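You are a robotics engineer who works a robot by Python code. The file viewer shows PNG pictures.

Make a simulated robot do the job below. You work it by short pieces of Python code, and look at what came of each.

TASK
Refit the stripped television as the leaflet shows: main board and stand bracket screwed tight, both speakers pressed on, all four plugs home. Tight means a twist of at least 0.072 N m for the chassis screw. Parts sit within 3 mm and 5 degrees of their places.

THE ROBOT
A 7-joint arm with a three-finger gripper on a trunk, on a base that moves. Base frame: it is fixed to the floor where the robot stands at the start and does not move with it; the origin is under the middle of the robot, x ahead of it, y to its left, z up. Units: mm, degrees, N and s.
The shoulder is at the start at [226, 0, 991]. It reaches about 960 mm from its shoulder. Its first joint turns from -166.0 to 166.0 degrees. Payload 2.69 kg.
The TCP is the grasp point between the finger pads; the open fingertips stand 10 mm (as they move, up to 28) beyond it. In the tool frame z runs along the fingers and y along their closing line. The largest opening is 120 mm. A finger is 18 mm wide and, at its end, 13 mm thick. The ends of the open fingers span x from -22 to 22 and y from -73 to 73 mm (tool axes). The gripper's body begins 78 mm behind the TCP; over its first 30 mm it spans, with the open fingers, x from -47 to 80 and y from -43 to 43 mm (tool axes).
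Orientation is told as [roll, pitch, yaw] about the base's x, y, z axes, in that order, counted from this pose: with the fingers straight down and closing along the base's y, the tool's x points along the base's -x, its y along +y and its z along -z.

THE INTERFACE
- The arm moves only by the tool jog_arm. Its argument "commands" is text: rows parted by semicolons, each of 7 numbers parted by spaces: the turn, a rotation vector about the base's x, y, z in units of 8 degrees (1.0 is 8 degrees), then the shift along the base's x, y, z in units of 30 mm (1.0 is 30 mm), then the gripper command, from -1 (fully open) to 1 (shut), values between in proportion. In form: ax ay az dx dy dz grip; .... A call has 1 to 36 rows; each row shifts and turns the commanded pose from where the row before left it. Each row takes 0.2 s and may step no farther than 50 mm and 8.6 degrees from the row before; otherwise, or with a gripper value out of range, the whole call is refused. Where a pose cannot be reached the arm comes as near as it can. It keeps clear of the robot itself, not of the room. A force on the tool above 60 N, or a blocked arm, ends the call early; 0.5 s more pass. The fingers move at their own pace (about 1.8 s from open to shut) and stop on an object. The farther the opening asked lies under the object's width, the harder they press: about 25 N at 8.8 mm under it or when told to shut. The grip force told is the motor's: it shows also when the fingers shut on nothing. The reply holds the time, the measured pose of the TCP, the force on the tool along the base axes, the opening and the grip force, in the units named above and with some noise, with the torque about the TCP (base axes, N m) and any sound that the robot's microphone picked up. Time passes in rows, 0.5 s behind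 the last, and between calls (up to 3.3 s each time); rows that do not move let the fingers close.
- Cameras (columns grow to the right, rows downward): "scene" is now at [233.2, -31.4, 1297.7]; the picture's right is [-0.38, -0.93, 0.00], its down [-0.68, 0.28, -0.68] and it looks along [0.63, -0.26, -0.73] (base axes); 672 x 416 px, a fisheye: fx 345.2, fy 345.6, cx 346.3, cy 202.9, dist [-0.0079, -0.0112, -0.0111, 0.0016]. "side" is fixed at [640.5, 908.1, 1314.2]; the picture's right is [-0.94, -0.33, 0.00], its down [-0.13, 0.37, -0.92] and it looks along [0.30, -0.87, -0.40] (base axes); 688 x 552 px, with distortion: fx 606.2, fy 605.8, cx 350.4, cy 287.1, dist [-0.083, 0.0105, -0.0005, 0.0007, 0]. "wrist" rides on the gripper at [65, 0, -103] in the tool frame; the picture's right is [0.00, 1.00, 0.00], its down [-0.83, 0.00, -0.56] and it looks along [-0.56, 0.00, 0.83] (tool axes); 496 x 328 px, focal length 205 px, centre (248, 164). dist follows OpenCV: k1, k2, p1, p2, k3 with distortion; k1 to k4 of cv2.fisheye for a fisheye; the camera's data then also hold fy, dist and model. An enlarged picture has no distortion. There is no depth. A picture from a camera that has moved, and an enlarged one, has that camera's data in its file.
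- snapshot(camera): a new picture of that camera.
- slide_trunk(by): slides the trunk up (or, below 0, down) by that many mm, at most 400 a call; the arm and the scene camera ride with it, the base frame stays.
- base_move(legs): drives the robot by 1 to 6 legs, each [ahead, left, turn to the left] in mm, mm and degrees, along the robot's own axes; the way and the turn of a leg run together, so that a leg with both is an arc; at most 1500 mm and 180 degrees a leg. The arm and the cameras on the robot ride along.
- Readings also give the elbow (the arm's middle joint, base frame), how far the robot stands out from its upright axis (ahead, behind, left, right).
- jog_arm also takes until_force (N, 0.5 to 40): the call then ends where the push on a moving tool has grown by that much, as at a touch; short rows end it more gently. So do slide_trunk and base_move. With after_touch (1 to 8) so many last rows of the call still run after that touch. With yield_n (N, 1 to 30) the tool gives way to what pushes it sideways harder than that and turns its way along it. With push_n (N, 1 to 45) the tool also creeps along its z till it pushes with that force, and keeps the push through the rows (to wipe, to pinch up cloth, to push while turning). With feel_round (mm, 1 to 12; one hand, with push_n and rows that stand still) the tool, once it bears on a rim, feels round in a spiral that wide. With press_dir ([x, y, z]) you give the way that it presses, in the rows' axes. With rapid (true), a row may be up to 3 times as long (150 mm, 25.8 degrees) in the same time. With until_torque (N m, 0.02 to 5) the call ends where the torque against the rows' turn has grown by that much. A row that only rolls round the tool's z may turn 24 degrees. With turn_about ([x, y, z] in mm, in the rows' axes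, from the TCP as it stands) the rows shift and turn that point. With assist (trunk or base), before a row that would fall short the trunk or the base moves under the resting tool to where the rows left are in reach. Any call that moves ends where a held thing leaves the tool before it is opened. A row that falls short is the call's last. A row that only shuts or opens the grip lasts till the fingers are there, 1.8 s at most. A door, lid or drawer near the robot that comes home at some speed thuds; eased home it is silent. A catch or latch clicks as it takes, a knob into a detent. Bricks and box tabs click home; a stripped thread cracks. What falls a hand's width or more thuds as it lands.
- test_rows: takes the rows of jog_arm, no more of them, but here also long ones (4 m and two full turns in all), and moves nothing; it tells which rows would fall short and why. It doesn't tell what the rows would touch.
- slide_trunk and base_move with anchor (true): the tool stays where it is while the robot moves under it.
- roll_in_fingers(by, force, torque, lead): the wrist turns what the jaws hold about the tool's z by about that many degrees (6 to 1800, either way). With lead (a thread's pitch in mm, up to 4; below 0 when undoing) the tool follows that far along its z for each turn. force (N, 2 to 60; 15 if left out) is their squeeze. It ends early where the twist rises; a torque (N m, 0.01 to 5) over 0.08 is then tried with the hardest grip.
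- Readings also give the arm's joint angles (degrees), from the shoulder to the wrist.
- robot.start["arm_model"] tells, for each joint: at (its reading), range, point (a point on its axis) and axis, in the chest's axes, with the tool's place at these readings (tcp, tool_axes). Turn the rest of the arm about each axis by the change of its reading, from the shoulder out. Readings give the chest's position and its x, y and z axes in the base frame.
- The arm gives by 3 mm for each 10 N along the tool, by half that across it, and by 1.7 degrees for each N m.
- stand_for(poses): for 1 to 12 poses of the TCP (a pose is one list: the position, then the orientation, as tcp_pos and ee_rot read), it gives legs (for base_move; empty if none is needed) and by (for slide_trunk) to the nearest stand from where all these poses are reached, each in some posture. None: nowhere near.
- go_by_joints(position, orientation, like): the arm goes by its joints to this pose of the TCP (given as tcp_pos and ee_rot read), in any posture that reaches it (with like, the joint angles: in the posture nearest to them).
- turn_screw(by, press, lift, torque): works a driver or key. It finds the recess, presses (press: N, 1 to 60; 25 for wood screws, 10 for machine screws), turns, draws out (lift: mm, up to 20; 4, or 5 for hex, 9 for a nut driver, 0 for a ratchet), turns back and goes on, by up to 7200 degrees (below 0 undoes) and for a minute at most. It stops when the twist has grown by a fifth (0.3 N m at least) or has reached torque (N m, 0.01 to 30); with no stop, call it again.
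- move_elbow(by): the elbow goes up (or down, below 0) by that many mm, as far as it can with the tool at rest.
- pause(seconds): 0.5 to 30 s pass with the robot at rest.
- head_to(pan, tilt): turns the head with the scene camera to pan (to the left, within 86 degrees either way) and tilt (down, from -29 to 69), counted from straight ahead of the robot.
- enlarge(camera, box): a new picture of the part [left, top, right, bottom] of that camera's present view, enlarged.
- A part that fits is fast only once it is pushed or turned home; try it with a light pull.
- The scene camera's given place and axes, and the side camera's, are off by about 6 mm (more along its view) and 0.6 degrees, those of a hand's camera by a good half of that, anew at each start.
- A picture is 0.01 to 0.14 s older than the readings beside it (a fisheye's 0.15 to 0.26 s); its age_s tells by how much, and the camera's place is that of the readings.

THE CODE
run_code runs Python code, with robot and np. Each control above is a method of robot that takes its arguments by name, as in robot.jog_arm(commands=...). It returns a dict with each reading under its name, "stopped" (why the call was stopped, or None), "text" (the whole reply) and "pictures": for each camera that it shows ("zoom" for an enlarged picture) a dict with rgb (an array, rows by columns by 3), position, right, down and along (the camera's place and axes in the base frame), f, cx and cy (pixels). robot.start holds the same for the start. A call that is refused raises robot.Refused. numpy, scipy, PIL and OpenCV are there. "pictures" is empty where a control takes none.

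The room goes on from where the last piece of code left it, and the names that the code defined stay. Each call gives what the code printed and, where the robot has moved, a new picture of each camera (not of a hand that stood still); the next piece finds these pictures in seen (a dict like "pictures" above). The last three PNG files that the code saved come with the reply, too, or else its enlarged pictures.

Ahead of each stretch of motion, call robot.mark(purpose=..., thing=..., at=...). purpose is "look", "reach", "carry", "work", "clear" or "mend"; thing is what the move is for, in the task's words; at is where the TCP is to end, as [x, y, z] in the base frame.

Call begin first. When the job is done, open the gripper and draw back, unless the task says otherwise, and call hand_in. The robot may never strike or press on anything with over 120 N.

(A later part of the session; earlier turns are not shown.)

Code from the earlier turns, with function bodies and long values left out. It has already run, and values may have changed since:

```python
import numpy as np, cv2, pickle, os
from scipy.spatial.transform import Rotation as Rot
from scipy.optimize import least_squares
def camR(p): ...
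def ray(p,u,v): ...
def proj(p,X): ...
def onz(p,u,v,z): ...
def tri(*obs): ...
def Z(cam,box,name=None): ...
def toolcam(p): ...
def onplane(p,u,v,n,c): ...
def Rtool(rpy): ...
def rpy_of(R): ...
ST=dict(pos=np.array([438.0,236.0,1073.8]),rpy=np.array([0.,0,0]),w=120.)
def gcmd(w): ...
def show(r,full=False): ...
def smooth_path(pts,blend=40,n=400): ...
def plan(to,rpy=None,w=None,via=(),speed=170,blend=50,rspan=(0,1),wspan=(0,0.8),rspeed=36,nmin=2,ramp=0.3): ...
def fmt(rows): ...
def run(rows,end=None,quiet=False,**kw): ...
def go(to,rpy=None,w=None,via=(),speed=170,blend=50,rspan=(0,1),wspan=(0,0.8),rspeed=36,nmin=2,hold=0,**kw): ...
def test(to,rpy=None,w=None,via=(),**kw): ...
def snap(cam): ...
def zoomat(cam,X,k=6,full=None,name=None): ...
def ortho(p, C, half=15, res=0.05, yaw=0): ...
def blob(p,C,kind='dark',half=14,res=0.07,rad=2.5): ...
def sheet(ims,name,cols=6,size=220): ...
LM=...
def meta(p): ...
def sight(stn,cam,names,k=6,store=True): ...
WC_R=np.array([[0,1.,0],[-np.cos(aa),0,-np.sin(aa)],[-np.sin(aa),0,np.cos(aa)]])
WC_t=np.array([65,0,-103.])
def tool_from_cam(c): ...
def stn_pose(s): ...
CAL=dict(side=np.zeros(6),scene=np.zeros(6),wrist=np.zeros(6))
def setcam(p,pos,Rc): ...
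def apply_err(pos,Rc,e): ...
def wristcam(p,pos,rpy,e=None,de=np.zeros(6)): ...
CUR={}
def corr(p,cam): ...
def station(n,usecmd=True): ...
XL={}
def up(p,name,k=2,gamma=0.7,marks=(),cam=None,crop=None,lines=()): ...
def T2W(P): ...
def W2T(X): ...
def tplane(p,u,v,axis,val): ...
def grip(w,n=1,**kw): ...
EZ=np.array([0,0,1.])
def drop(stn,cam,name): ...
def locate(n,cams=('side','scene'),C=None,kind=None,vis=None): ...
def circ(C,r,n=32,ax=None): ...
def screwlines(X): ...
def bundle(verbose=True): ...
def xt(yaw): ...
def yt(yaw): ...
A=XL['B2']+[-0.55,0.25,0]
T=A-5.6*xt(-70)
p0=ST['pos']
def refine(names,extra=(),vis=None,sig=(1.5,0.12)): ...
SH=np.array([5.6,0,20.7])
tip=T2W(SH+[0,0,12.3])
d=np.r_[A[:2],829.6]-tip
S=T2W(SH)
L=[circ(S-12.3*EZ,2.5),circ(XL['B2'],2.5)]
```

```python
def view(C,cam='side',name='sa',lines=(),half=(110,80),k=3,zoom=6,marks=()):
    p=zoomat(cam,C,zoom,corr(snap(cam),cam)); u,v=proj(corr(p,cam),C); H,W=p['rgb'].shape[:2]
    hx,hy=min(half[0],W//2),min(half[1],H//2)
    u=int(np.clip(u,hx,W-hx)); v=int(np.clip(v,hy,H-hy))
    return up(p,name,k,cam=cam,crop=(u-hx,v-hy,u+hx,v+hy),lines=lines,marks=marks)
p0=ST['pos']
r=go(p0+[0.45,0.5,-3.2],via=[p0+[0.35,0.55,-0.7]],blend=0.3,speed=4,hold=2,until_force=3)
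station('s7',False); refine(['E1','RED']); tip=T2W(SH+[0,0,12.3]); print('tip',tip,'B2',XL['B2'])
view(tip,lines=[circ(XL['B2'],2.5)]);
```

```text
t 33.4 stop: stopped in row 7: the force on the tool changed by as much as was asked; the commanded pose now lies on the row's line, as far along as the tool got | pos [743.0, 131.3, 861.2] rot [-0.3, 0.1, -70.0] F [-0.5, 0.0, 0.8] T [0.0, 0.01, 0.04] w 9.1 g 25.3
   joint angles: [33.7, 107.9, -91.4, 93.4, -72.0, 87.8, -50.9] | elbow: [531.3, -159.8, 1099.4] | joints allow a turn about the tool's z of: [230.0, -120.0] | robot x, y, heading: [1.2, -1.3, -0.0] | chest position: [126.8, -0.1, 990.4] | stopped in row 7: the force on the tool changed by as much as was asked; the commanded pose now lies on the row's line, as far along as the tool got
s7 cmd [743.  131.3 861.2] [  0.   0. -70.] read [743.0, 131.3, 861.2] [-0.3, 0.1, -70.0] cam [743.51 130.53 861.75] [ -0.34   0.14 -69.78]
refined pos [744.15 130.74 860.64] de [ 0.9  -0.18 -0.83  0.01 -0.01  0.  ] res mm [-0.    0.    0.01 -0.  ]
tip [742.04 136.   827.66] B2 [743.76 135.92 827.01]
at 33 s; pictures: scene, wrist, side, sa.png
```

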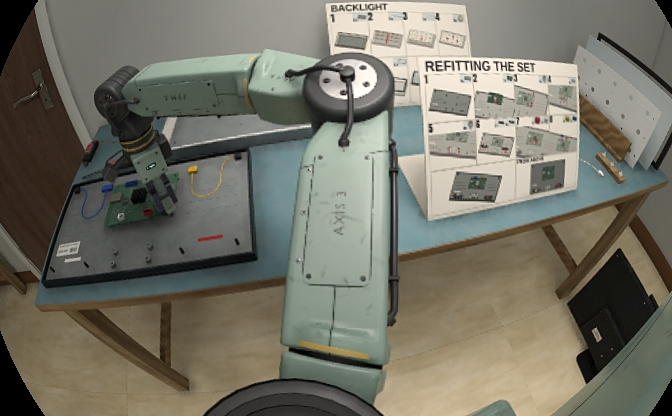

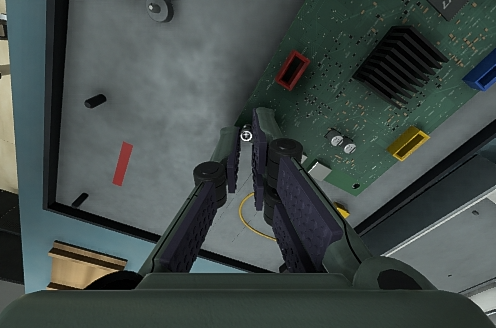

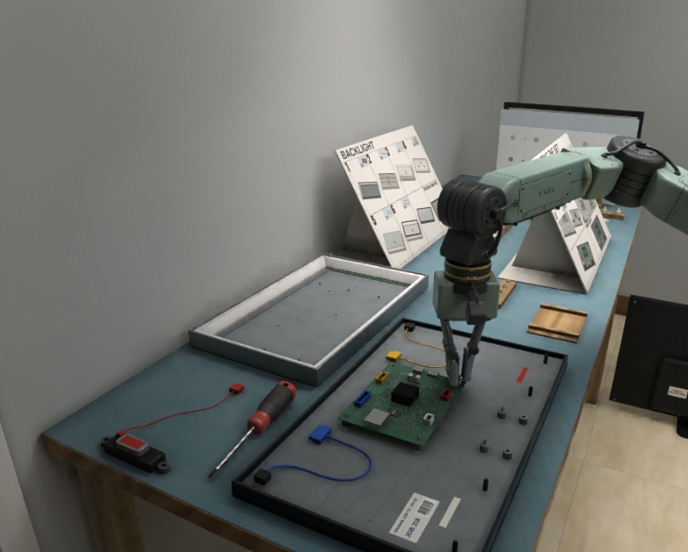

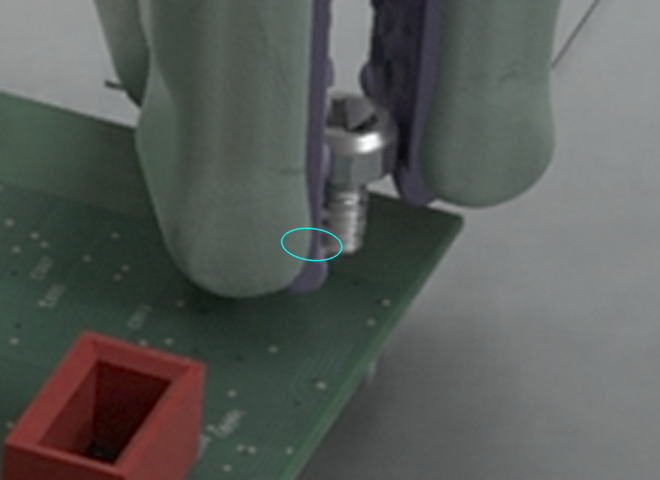

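```python
ST['pos']=T2W([0,0,0])
r=go(ST['pos']+[1.5,-0.1,-0.4],speed=4,hold=3,until_force=4)
station('s7',False); refine(['RED']); tip=T2W(SH+[0,0,12.3]); print('tip',tip,'B2',XL['B2'])
sight('x','side',['E1'],store=False); sight('x','wrist',['E1'],store=False)
view(tip,lines=[circ(XL['B2'],2.5),circ(tip+8*EZ,4.6)]);
```

```text
t 34.5 stop: None | pos [744.9, 130.8, 860.2] rot [-0.2, 0.1, -70.0] F [0.0, -0.5, 0.1] T [0.0, 0.03, -0.01] w 9.1 g 25.0
   mean force: [-0.43, -0.02, 0.31] | joint angles: [33.4, 107.8, -91.5, 92.9, -72.0, 87.9, -51.2] | elbow: [534.4, -160.9, 1099.5] | joints allow a turn about the tool's z of: [230.0, -120.0] | robot x, y, heading: [1.2, -1.3, -0.0] | chest position: [126.8, -0.1, 990.5]
s7 cmd [745.65 130.64 860.24] [  0.   0. -70.] read [744.9, 130.8, 860.2] [-0.2, 0.1, -70.0] cam [746.48 129.97 859.34] [ -0.22   0.05 -69.76]
refined pos [745.84 130.21 859.86] de [ 0.15 -0.18  0.09 -0.    0.    0.  ] res mm [0. 0.]
tip [743.78 135.46 826.87] B2 [743.76 135.92 827.01]
x side E1 [847.88 119.39 828.3 ] 6.48
x wrist E1 [846.9  119.07 828.3 ] 6.16
at 35 s; pictures: scene, wrist, side, sa.png
```

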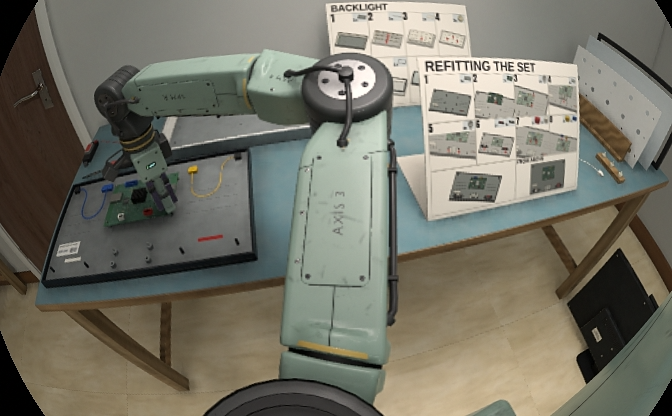

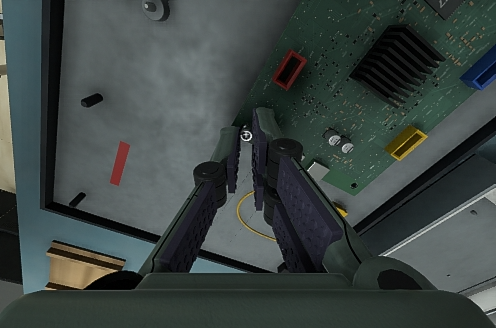

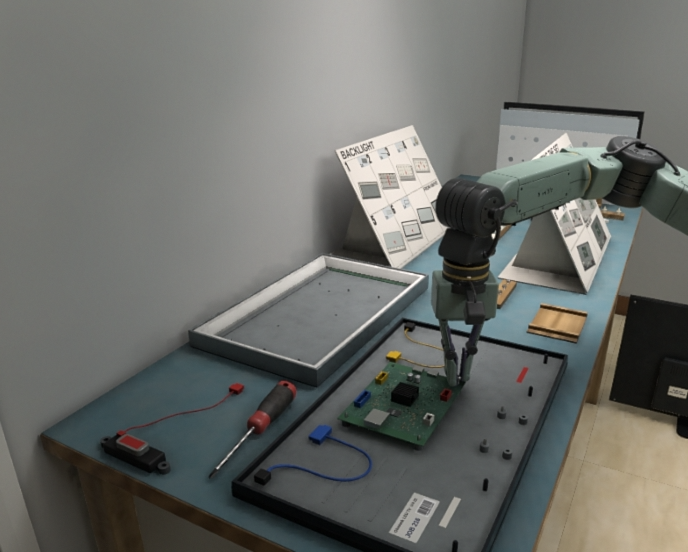

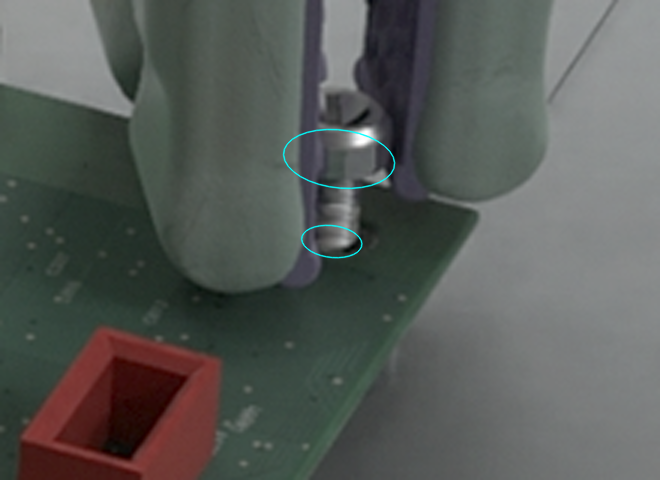

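```python
robot.mark(purpose='work',thing='chassis screw',at=[745.7,130.6,858])
ST['pos']=T2W([0,0,0])
r=go(ST['pos']+[0.1,0.3,-2.5],speed=3,hold=2,until_force=4)
station('s7',False); refine(['RED']); tip=T2W(SH+[0,0,12.3]); print('tip',tip,'B2',XL['B2'])
view(tip,lines=[circ(XL['B2'],2.5),circ(tip+8*EZ,4.6)])
S=T2W(SH); up(Z('wrist',[205,100,288,155]),'wa',1.5,cam='wrist',lines=[circ(S,3.2)]);
```

```text
t 36.6 stop: stopped in row 8: the force on the tool changed by as much as was asked; the commanded pose now lies on the row's line, as far along as the tool got | pos [744.9, 131.6, 856.1] rot [-0.3, 0.1, -70.0] F [-0.2, -0.1, 0.4] T [0.01, 0.03, -0.01] w 9.1 g 24.3
   mean force: [-0.91, 0.3, -0.14] | joint angles: [33.5, 107.5, -91.7, 93.1, -72.3, 87.5, -51.1] | elbow: [529.2, -158.7, 1098.7] | joints allow a turn about the tool's z of: [230.0, -120.0] | robot x, y, heading: [1.2, -1.3, -0.0] | chest position: [126.8, -0.1, 990.5] | stopped in row 8: the force on the tool changed by as much as was asked; the commanded pose now lies on the row's line, as far along as the tool got
s7 cmd [744.9 131.6 856.1] [  0.   0. -70.] read [744.9, 131.6, 856.1] [-0.3, 0.1, -70.0] cam [746.04 130.75 855.56] [ -0.26   0.21 -69.64]
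refined pos [745.68 130.73 856.14] de [ 0.22 -0.45  0.31 -0.    0.    0.01] res mm [0. 0.]
tip [743.57 136.01 823.15] B2 [743.76 135.92 827.01]
at 37 s; pictures: scene, wrist, side, sa.png, wa.png
```

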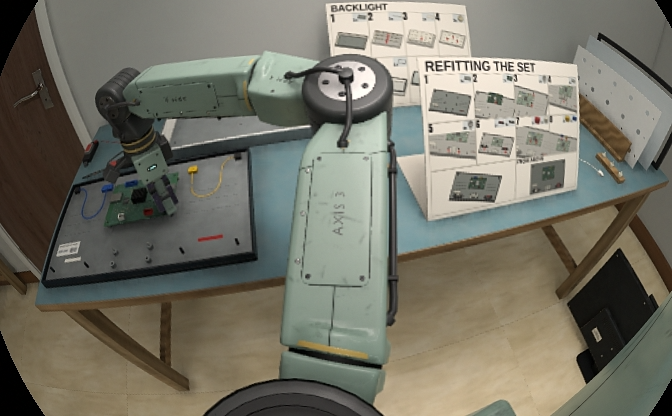

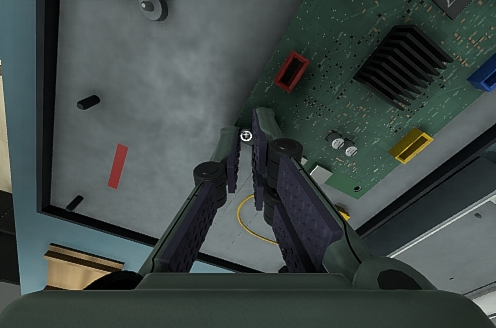

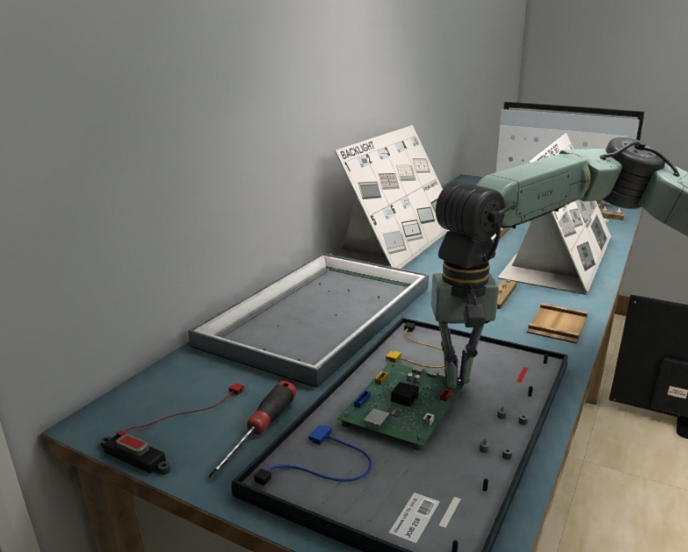

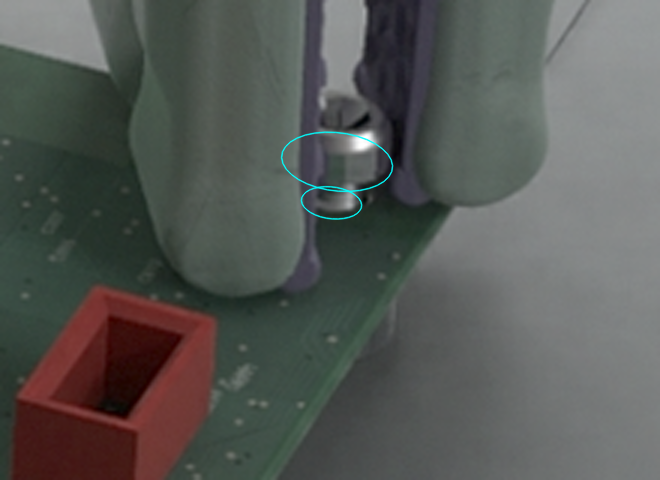

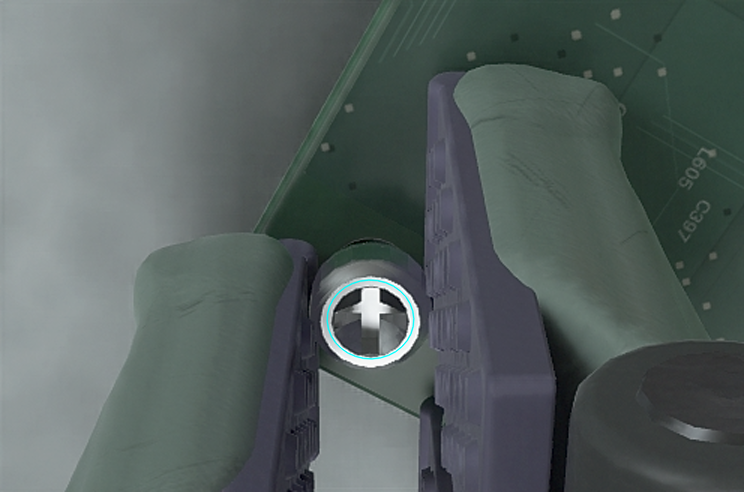

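```python
robot.mark(purpose='work',thing='chassis screw',at=[743.7,135.9,856])
ST['pos']=T2W([0,0,0])
r=grip(17,1)
r=go([743.7,135.9,858.4],speed=15,hold=2)
station('s7',False); refine(['RED']); S=np.r_[XL['B2'][:2],835.45]; print('head top in tool',W2T(S))
up(Z('wrist',[205,100,288,155]),'wa',1.5,cam='wrist',lines=[circ(S,3.2)])
view(S,lines=[circ(S-4.3*EZ,4.6)]);
```

```text
t 37.2 stop: None | pos [745.0, 130.7, 857.8] rot [-0.2, 0.1, -70.0] F [-0.5, 0.0, 1.5] T [-0.01, 0.0, -0.01] w 17.0 g 0.0
   mean force: [-0.93, -0.27, 0.95] | joint angles: [33.5, 107.6, -91.7, 93.2, -72.3, 87.6, -51.0] | elbow: [529.2, -158.7, 1098.7] | joints allow a turn about the tool's z of: [230.0, -120.0] | robot x, y, heading: [1.2, -1.3, -0.0] | chest position: [126.7, -0.1, 990.5]
t 38.1 stop: None | pos [744.2, 135.4, 858.4] rot [-0.2, 0.1, -70.0] F [0.0, 0.9, -0.6] T [0.01, -0.01, -0.03] w 17.2 g 0.0
   mean force: [-0.26, 0.03, 0.44] | joint angles: [33.1, 107.7, -91.6, 93.2, -72.2, 87.6, -50.5] | elbow: [534.9, -159.5, 1098.8] | joints allow a turn about the tool's z of: [230.0, -120.0] | robot x, y, heading: [1.2, -1.3, -0.0] | chest position: [126.8, -0.1, 990.5]
s7 cmd [743.7 135.9 858.4] [  0.   0. -70.] read [744.2, 135.4, 858.4] [-0.2, 0.1, -70.0] cam [743.26 135.99 857.4 ] [ -0.22   0.18 -69.71]
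refined pos [744.05 135.18 858.23] de [ 0.32 -0.51  0.33 -0.01  0.    0.01] res mm [0. 0.]
head top in tool [ 0.74  0.07 22.78]
at 38 s; pictures: scene, wrist, side, wa.png, sa.png
```

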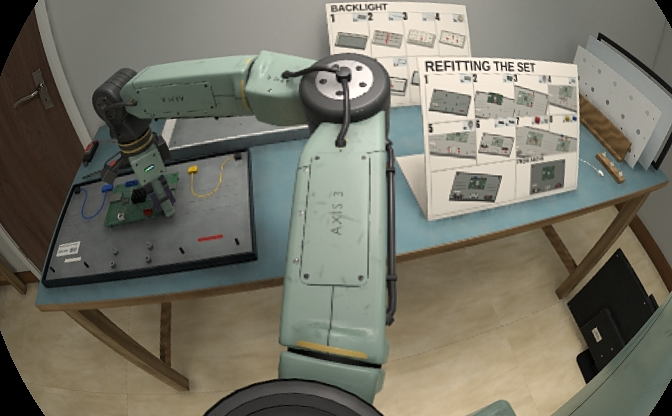

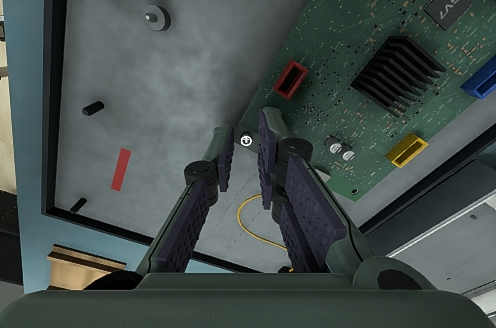

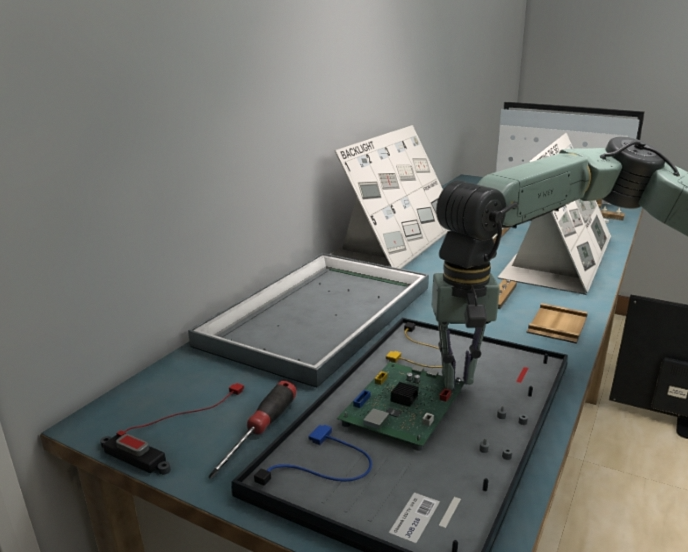

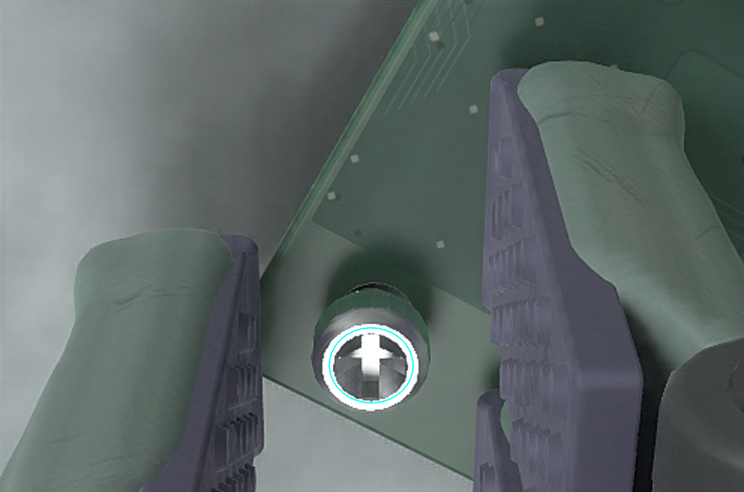

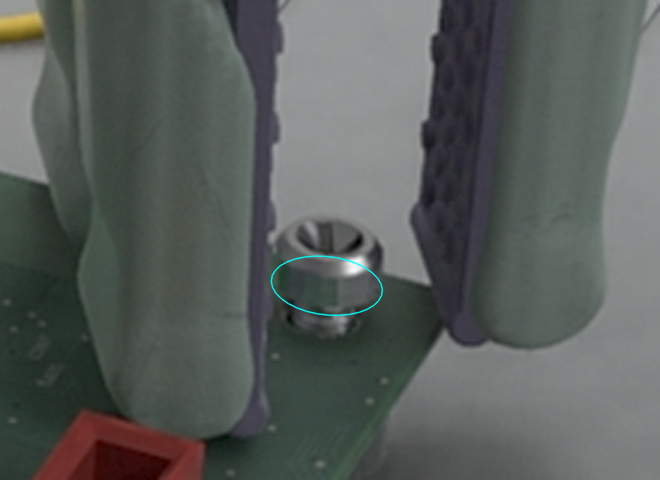

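```python
def sync(r):
    ST['pos']=np.array(r['tcp_pos'],float); ST['w']=r['gripper_width']
    y=r['ee_rot'][2]; ST['rpy']=np.array([ST['rpy'][0],ST['rpy'][1],ST['rpy'][2]+(y-ST['rpy'][2]+180)%360-180])
r=robot.roll_in_fingers(by=400,force=15,torque=0.1,lead=0.8); show(r); sync(r)
station('s7',False)
up(Z('wrist',[205,100,288,155]),'wa',1.5,cam='wrist',lines=[circ(S,3.2)])
view(S,lines=[circ(S-4.3*EZ,4.6)]); view(S,'scene','ha',lines=[circ(S-4.3*EZ,4.6)]);
```

```text
t 74.3 stop: the grip shut on nothing | pos [742.4, 135.6, 861.5] rot [0.7, 0.0, -109.4] F [0.2, -0.5, 1.0] T [0.01, 0.02, -0.01] w 0.0 g 20.2
   mean force: [-1.24, 1.28, 2.14] | joint angles: [33.1, 100.6, -84.3, 94.3, -79.7, 94.7, -8.5] | elbow: [537.9, -161.4, 1062.1] | robot x, y, heading: [1.2, -1.3, -0.0] | chest position: [126.8, -0.2, 991.0] | fingers rolled: 213.0 | strokes: 3 | stopped: the grip shut on nothing
s7 cmd [742.4 135.6 861.5] [   0.     0.  -109.4] read [742.4, 135.6, 861.5] [0.7, 0.0, -109.4] cam [743.46 134.8  861.84] [   0.79   -0.03 -109.19]
at 74 s; pictures: scene, wrist, side, wa.png, sa.png, ha.png
```

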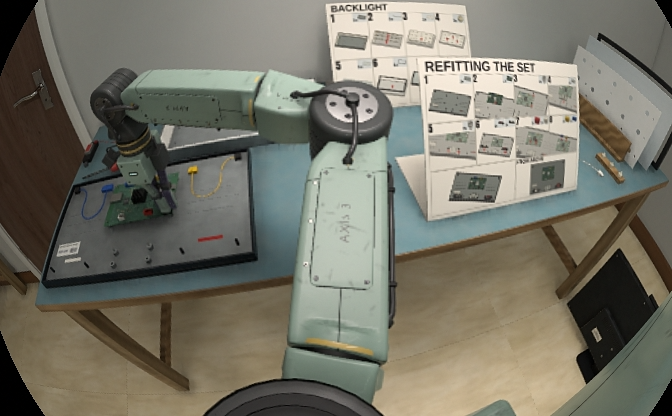

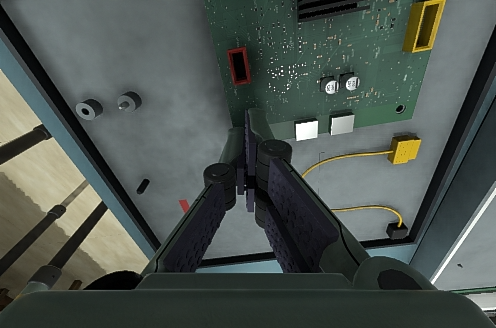

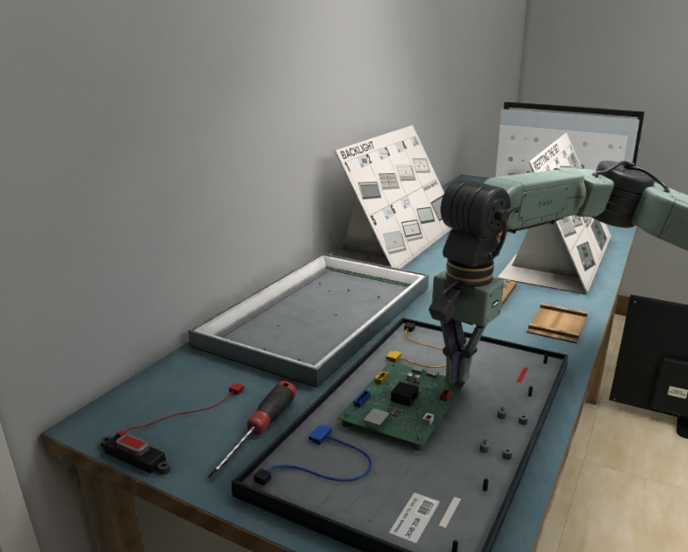

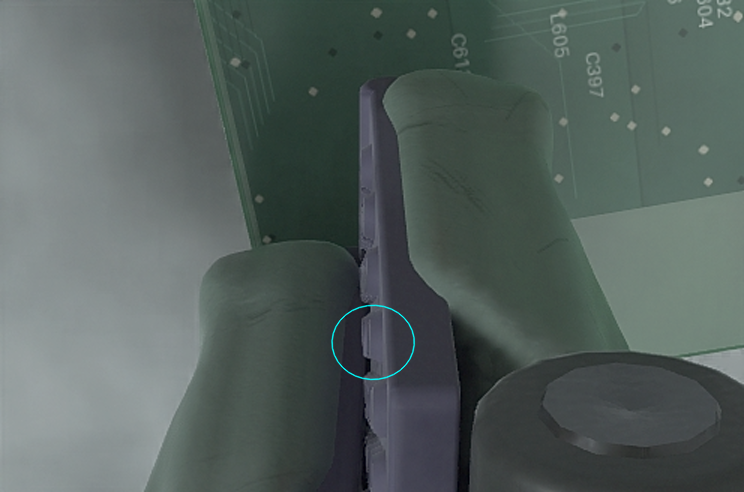

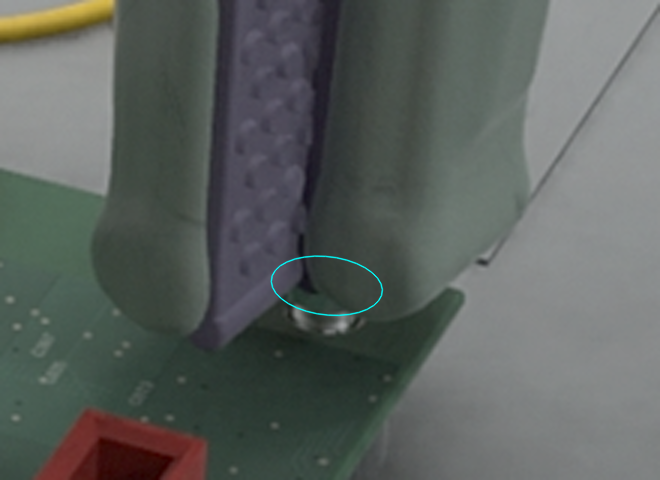

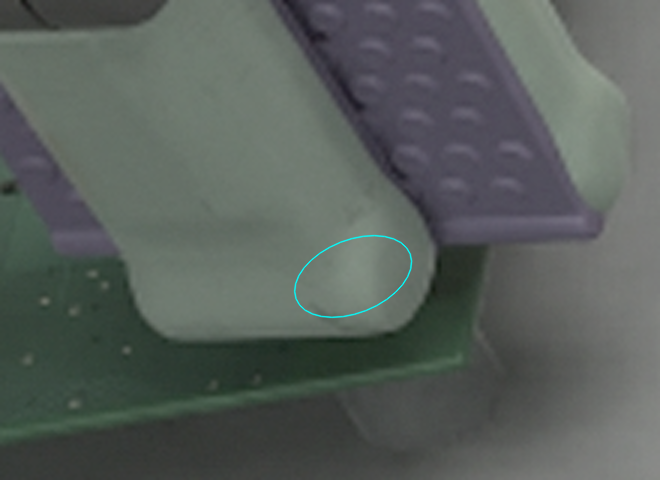

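```python
robot.mark(purpose='mend',thing='chassis screw',at=[745.9,130,857])
ST['rpy']=np.array([0.75,0,-109.3]); ST['pos']=np.array([742.9,135.2,861.6])
r=grip(18,1)
station('s8',False); refine(['K1']); ST['pos']=T2W([0,0,0]); print('head top in tool',W2T(S))
up(Z('wrist',[205,100,288,155]),'wa',1.5,cam='wrist',lines=[circ(S,3.2)])
view(S,lines=[circ(S-4.3*EZ,4.6)]);
```

```text
t 75.1 stop: None | pos [742.3, 135.8, 861.4] rot [0.7, 0.0, -109.4] F [-0.1, 0.4, -0.1] T [0.0, 0.03, -0.01] w 18.0 g 0.0
   mean force: [0.12, -0.19, 0.27] | joint angles: [33.1, 100.6, -84.3, 94.3, -79.7, 94.7, -8.5] | elbow: [537.9, -161.4, 1062.1] | joints allow a turn about the tool's z of: [190.0, -160.0] | robot x, y, heading: [1.2, -1.3, -0.0] | chest position: [125.7, -0.3, 991.0]
s8 cmd [742.9 135.2 861.6] [   0.75    0.   -109.3 ] read [742.3, 135.8, 861.4] [0.7, 0.0, -109.4] cam [743.38 134.87 861.76] [   0.8    -0.04 -109.18]
refined pos [742.42 135.87 861.9 ] de [-0.42  0.53  0.32  0.    0.01 -0.  ] res mm [-0. -0.]
head top in tool [ 0.5   0.91 26.46]
at 75 s; pictures: scene, wrist, side, wa.png, sa.png
```

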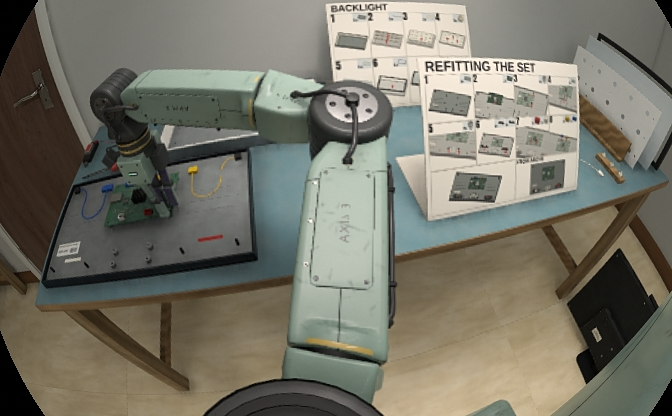

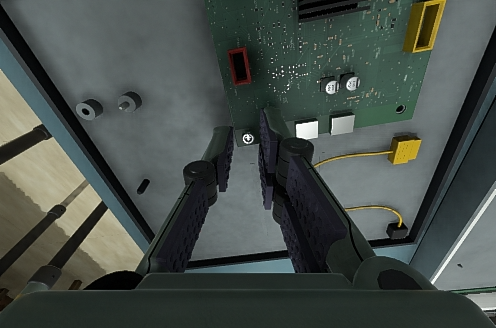

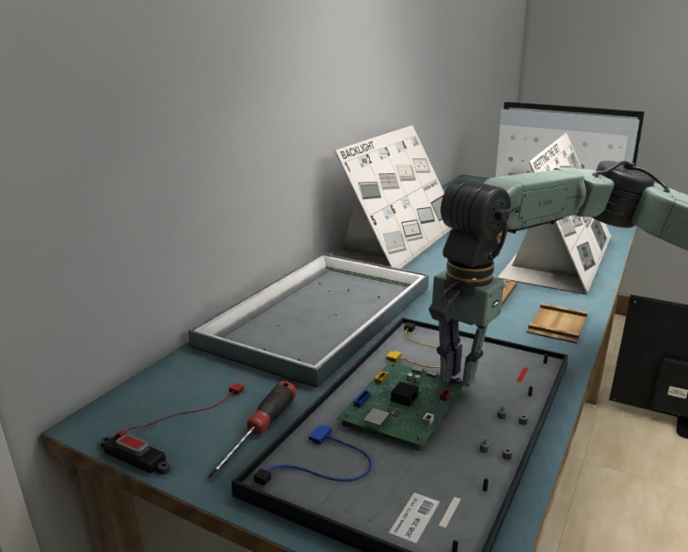

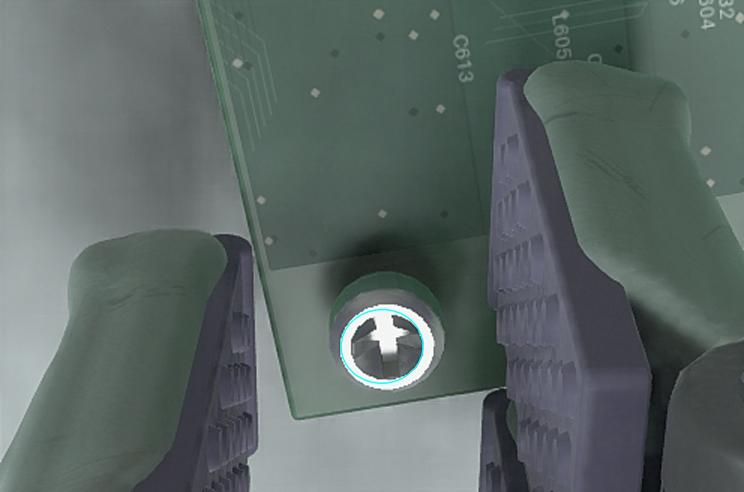

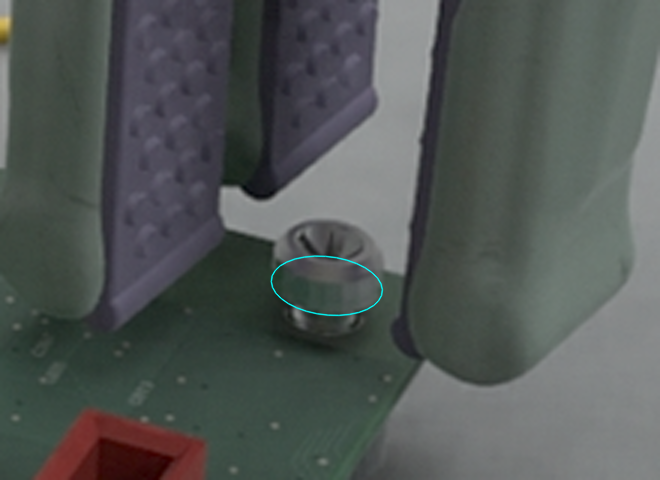

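```python
OFF=6.3
def arc_rows(C,yaw1,z1,w,step=8.3,rpy0=None,ease=True):
    # turn the tool about the vertical through C; any present offset from the circle is blended out
    y0=ST['rpy'][2]; d=yaw1-y0; n=int(np.ceil(abs(d)/step))+(1 if ease and step>9 else 0); n=max(n,2)
    wts=np.ones(n)
    if ease and step>9 and n>3: wts[0]=wts[-1]=0.5
    f=np.r_[0,np.cumsum(wts)]/wts.sum()
    e0=ST['pos']-(np.r_[C[:2],ST['pos'][2]]-OFF*xt(y0))
    X=np.array([np.r_[C[:2],ST['pos'][2]+k*(z1-ST['pos'][2])]-OFF*xt(y0+k*d)+(1-k)*e0 for k in f])
    E=np.array([[ST['rpy'][0]*(1-k),ST['rpy'][1]*(1-k),y0+k*d] for k in f])
    Rs=Rot.from_euler('xyz',E,degrees=True); dr=(Rs[1:]*Rs[:-1].inv()).as_rotvec(degrees=True); dx=np.diff(X,axis=0)
    return [np.r_[dr[i]/8,dx[i]/30,gcmd(w)] for i in range(n)],dict(pos=X[-1],rpy=E[-1],w=w)
def headpix(guess,name=None):
    # centre of the bright top ring of the screw head in the wrist view -> pixel
    p=Z('wrist',[205,100,288,155]); return p
C=XL['B2']
T=np.r_[C[:2],856.7]-OFF*xt(-72)
r=go(T,[0,0,-72],speed=20,hold=2)
station('s8',False); refine(['RED']); S=np.r_[C[:2],835.15]; print('head top in tool',W2T(S))
up(Z('wrist',[205,100,288,155]),'wa',1.5,cam='wrist',lines=[circ(S,3.2)]);
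```

```text
t 77.2 stop: None | pos [745.1, 130.0, 857.2] rot [0.1, -0.1, -72.1] F [-0.6, 0.3, 3.8] T [0.02, -0.02, 0.02] w 18.0 g 0.1
   mean force: [0.09, 0.65, 2.72] | joint angles: [33.2, 98.6, -83.3, 93.4, -81.2, 96.1, -46.7] | elbow: [543.2, -165.4, 1049.2] | joints allow a turn about the tool's z of: [220.0, -120.0] | robot x, y, heading: [1.2, -1.3, -0.0] | chest position: [125.5, -0.4, 991.0]
s8 cmd [745.71 129.93 856.7 ] [  0.   0. -72.] read [745.1, 130.0, 857.2] [0.1, -0.1, -72.1] cam [746.56 129.68 855.87] [  0.12  -0.15 -71.74]
refined pos [745.85 129.75 856.62] de [ 0.01 -0.09  0.08 -0.    0.    0.  ] res mm [-0.  0.]
head top in tool [ 6.56 -0.11 21.45]
at 77 s; pictures: scene, wrist, side, wa.png
```

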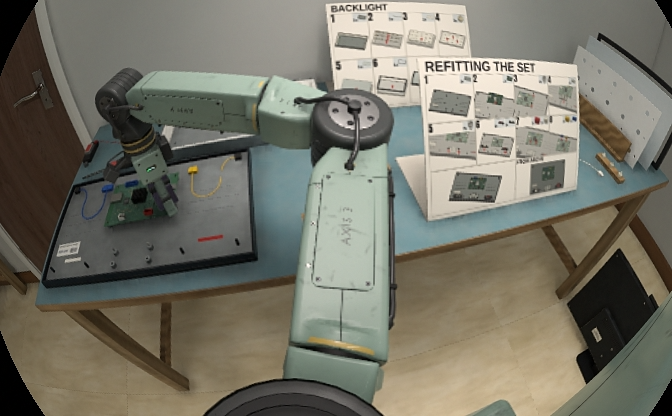

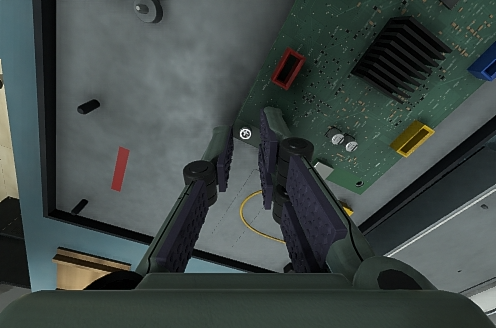

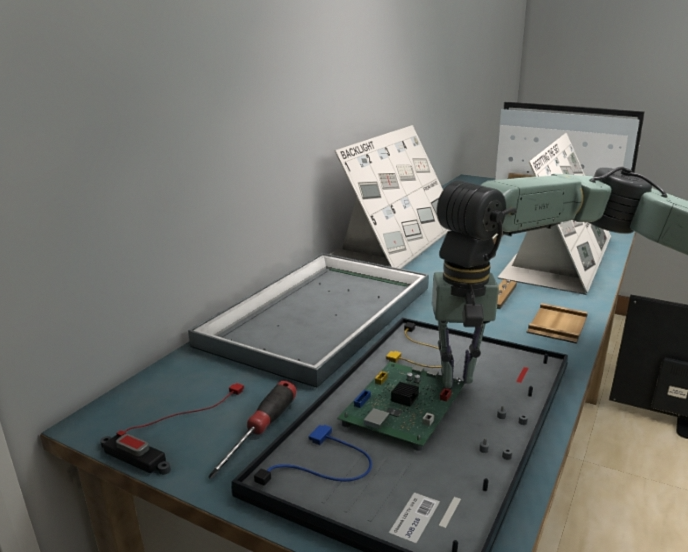

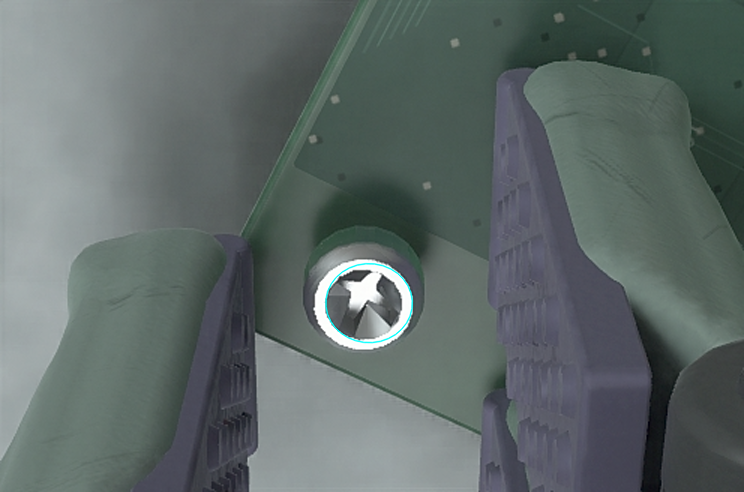

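```python
robot.mark(purpose='work',thing='chassis screw',at=[745.7,142,857])
ST['pos'][2]=856.1
rows=[np.r_[0,0,0,0,0,1.2/30,gcmd(18)],np.r_[np.zeros(6),gcmd(3.5)]]; ST['pos'][2]+=1.2
r=run(rows,dict(w=3.5))
rows,end=arc_rows(C,-288,856.8,3.5)
r=run(rows,end,until_torque=0.1)
if r['stopped']: sync(r); ST['w']=3.5
station('s8',False); print(W2T(S))
up(Z('wrist',[205,100,288,155]),'wa',1.5,cam='wrist',lines=[circ(S,3.2)])
view(S,lines=[circ(S-4.3*EZ,4.6)]);
```

```text
t 78.1 stop: None | pos [744.9, 129.0, 858.7] rot [-0.2, 0.0, -71.9] F [-1.8, -0.6, 0.4] T [0.01, 0.07, 0.03] w 9.2 g 12.7
   joint angles: [33.2, 98.5, -83.3, 93.2, -80.9, 96.3, -47.1] | elbow: [539.8, -165.9, 1047.2] | joints allow a turn about the tool's z of: [220.0, -120.0] | robot x, y, heading: [1.2, -1.3, -0.0] | chest position: [125.6, -0.3, 991.0]
t 83.9 stop: None | pos [743.9, 142.7, 856.2] rot [0.1, 0.2, 71.6] F [-2.6, -3.8, -0.8] T [-0.07, 0.0, 0.03] w 9.0 g 11.9
   joint angles: [31.4, 113.2, -97.6, 92.5, -66.9, 82.2, 166.3] | elbow: [528.4, -144.2, 1130.4] | joints allow a turn about the tool's z of: [10.0, -340.0] | robot x, y, heading: [1.2, -1.3, -0.0] | chest position: [125.6, -0.4, 990.8]
s8 cmd [745.71 141.91 856.8 ] [   0.    0. -288.] read [743.9, 142.7, 856.2] [0.1, 0.2, 71.6] cam [745.15 141.34 855.11] [ 0.12  0.17 71.85]
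[ 5.96 -1.23 20.52]
at 84 s; pictures: scene, wrist, side, wa.png, sa.png
```

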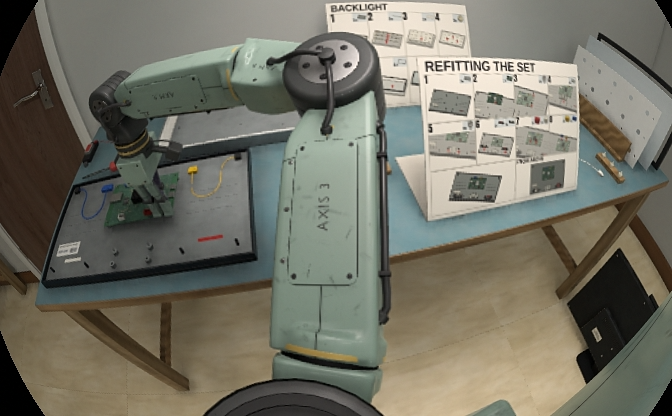

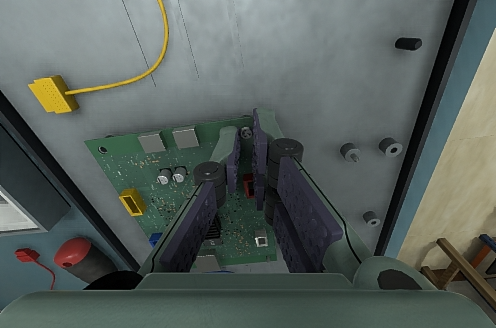

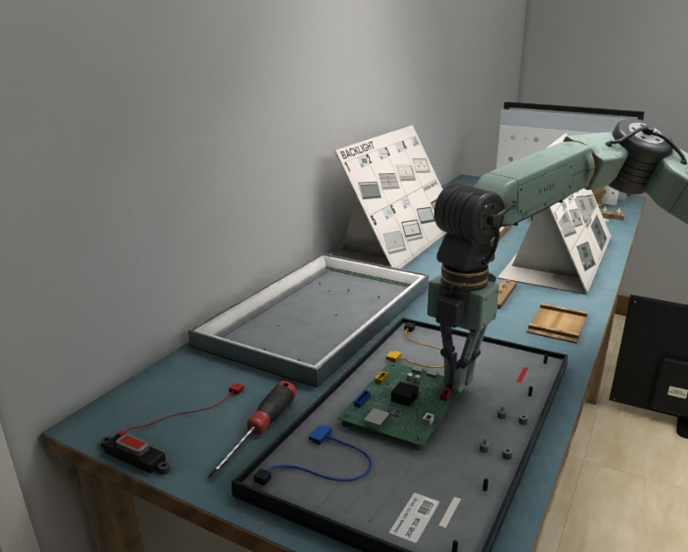

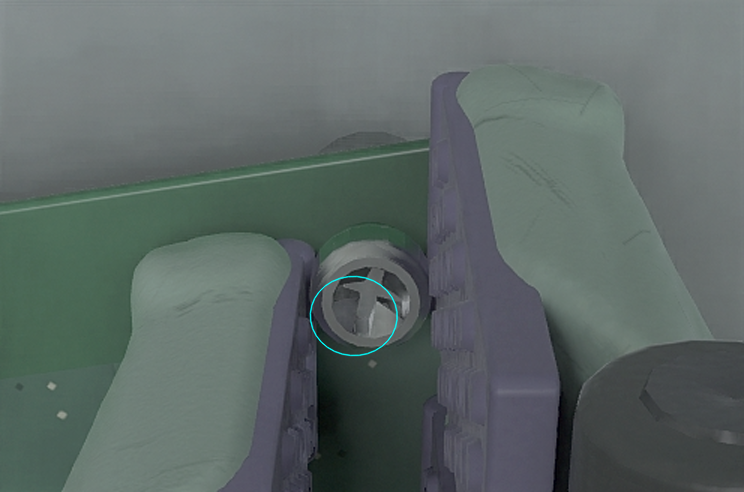

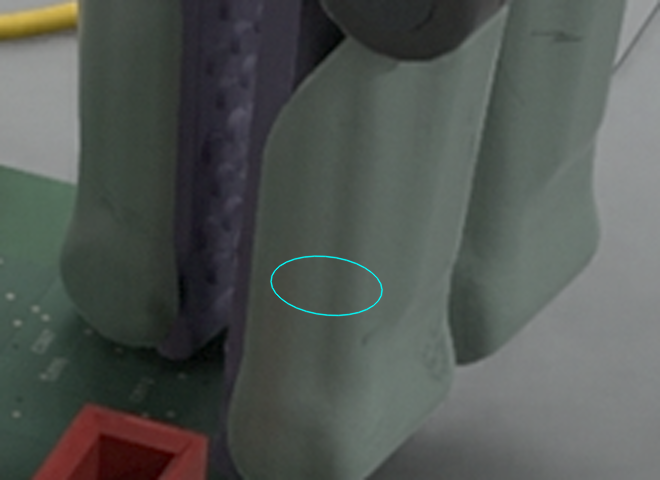

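```python
from scipy.ndimage import map_coordinates, gaussian_filter
def tcam(p): return setcam(p,*apply_err(WC_t.copy(),WC_R,CAL['wrist']))
def grads(p,s=1.2):
    g=np.sqrt(p['rgb'].astype(float))
    return [gaussian_filter(g,(s,s,0),order=o) for o in [(0,1,0),(1,0,0)]]
def ringscore(G,uv,clip=0.5):
    t=np.roll(uv,-1,0)-np.roll(uv,1,0); n=np.c_[t[:,1],-t[:,0]]; n/=np.linalg.norm(n,axis=1)[:,None]
    iu=np.clip(np.round(uv[:,0]-.5).astype(int),0,G[0].shape[1]-1); iv=np.clip(np.round(uv[:,1]-.5).astype(int),0,G[0].shape[0]-1)
    gx,gy=G[0][iv,iu],G[1][iv,iu]
    a=np.linalg.norm(gx*n[:,:1]+gy*n[:,1:],axis=1); b=np.linalg.norm(gx*n[:,1:]-gy*n[:,:1],axis=1)
    return np.mean(np.clip(a-b,0,clip))
def findhead(zt,guess=(6.3,0),rng=3.5,name=None):
    c=tcam(snap('wrist')); u,v=proj(c,[guess[0],guess[1],zt])
    p=tcam(Z('wrist',[u-41,v-27,u+42,v+28])); G=grads(p)
    def sc(x,y): return ringscore(G,proj(p,circ([x,y,zt],2.72,48)[:-1]))+ringscore(G,proj(p,circ([x,y,zt],3.62,48)[:-1]))+0.6*ringscore(G,proj(p,circ([x,y,zt+1.3],4.52,48)[:-1]))
    b=max(((sc(x,y),x,y) for x in guess[0]+np.arange(-rng,rng+.01,0.25) for y in guess[1]+np.arange(-rng,rng+.01,0.25)))
    b=max(((sc(x,y),x,y) for x in b[1]+np.arange(-.2,.21,0.05) for y in b[2]+np.arange(-.2,.21,0.05)))
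    im=(255*(p['rgb']/255.)**0.7).astype(np.uint8); uv=proj(p,circ([b[1],b[2],zt],3.62))-.5
    cv2.polylines(im,[np.round(uv*16).astype(np.int32)],False,(0,255,255),1,cv2.LINE_AA,4)
    VIS.append(im[44:284,128:368])
    return np.array(b[1:]),b[0]
VIS=[]
def back(C,yaw0,z0,w=16.5):
    rows=[np.r_[np.zeros(6),gcmd(w)]]; ST['w']=w
    rr,end=arc_rows(C,yaw0,z0,w,step=20)
    dz=sum(x[5] for x in rr)
    for x in rr: x[5]=0
    rr[0][5]=dz
    return run(rows+rr,end,rapid=True)
r=back(C,-72,857.5)
station('s8',False); refine(['RED']); S=np.r_[C[:2],834.7]; print('head top in tool',W2T(S),findhead(W2T(S)[2]))
sheet(VIS,'sheet.png',cols=4,size=300)
view(S,lines=[circ(S-4.3*EZ,4.55),circ(S,3.62)]);
```

```text
t 87.1 stop: None | pos [744.6, 130.7, 858.8] rot [0.0, 0.3, -71.9] F [0.2, -0.6, -0.6] T [0.02, 0.01, -0.04] w 16.3 g 0.0
   joint angles: [33.3, 98.7, -83.2, 93.2, -80.6, 96.1, -47.1] | elbow: [544.7, -165.2, 1051.2] | joints allow a turn about the tool's z of: [220.0, -120.0] | robot x, y, heading: [1.2, -1.3, -0.0] | chest position: [125.7, -0.3, 991.0]
s8 cmd [745.71 129.93 857.5 ] [  0.   0. -72.] read [744.6, 130.7, 858.8] [0.0, 0.3, -71.9] cam [744.86 130.61 856.92] [ -0.19   0.34 -71.55]
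refined pos [745.52 130.12 857.96] de [ 0.79 -0.53  0.1  -0.   -0.    0.01] res mm [0. 0.]
head top in tool [ 5.93  0.19 23.29] (array([ 6. , -0.3]), np.float64(1.2447679248523738))
at 87 s; pictures: scene, wrist, side, sheet.png, sa.png
```

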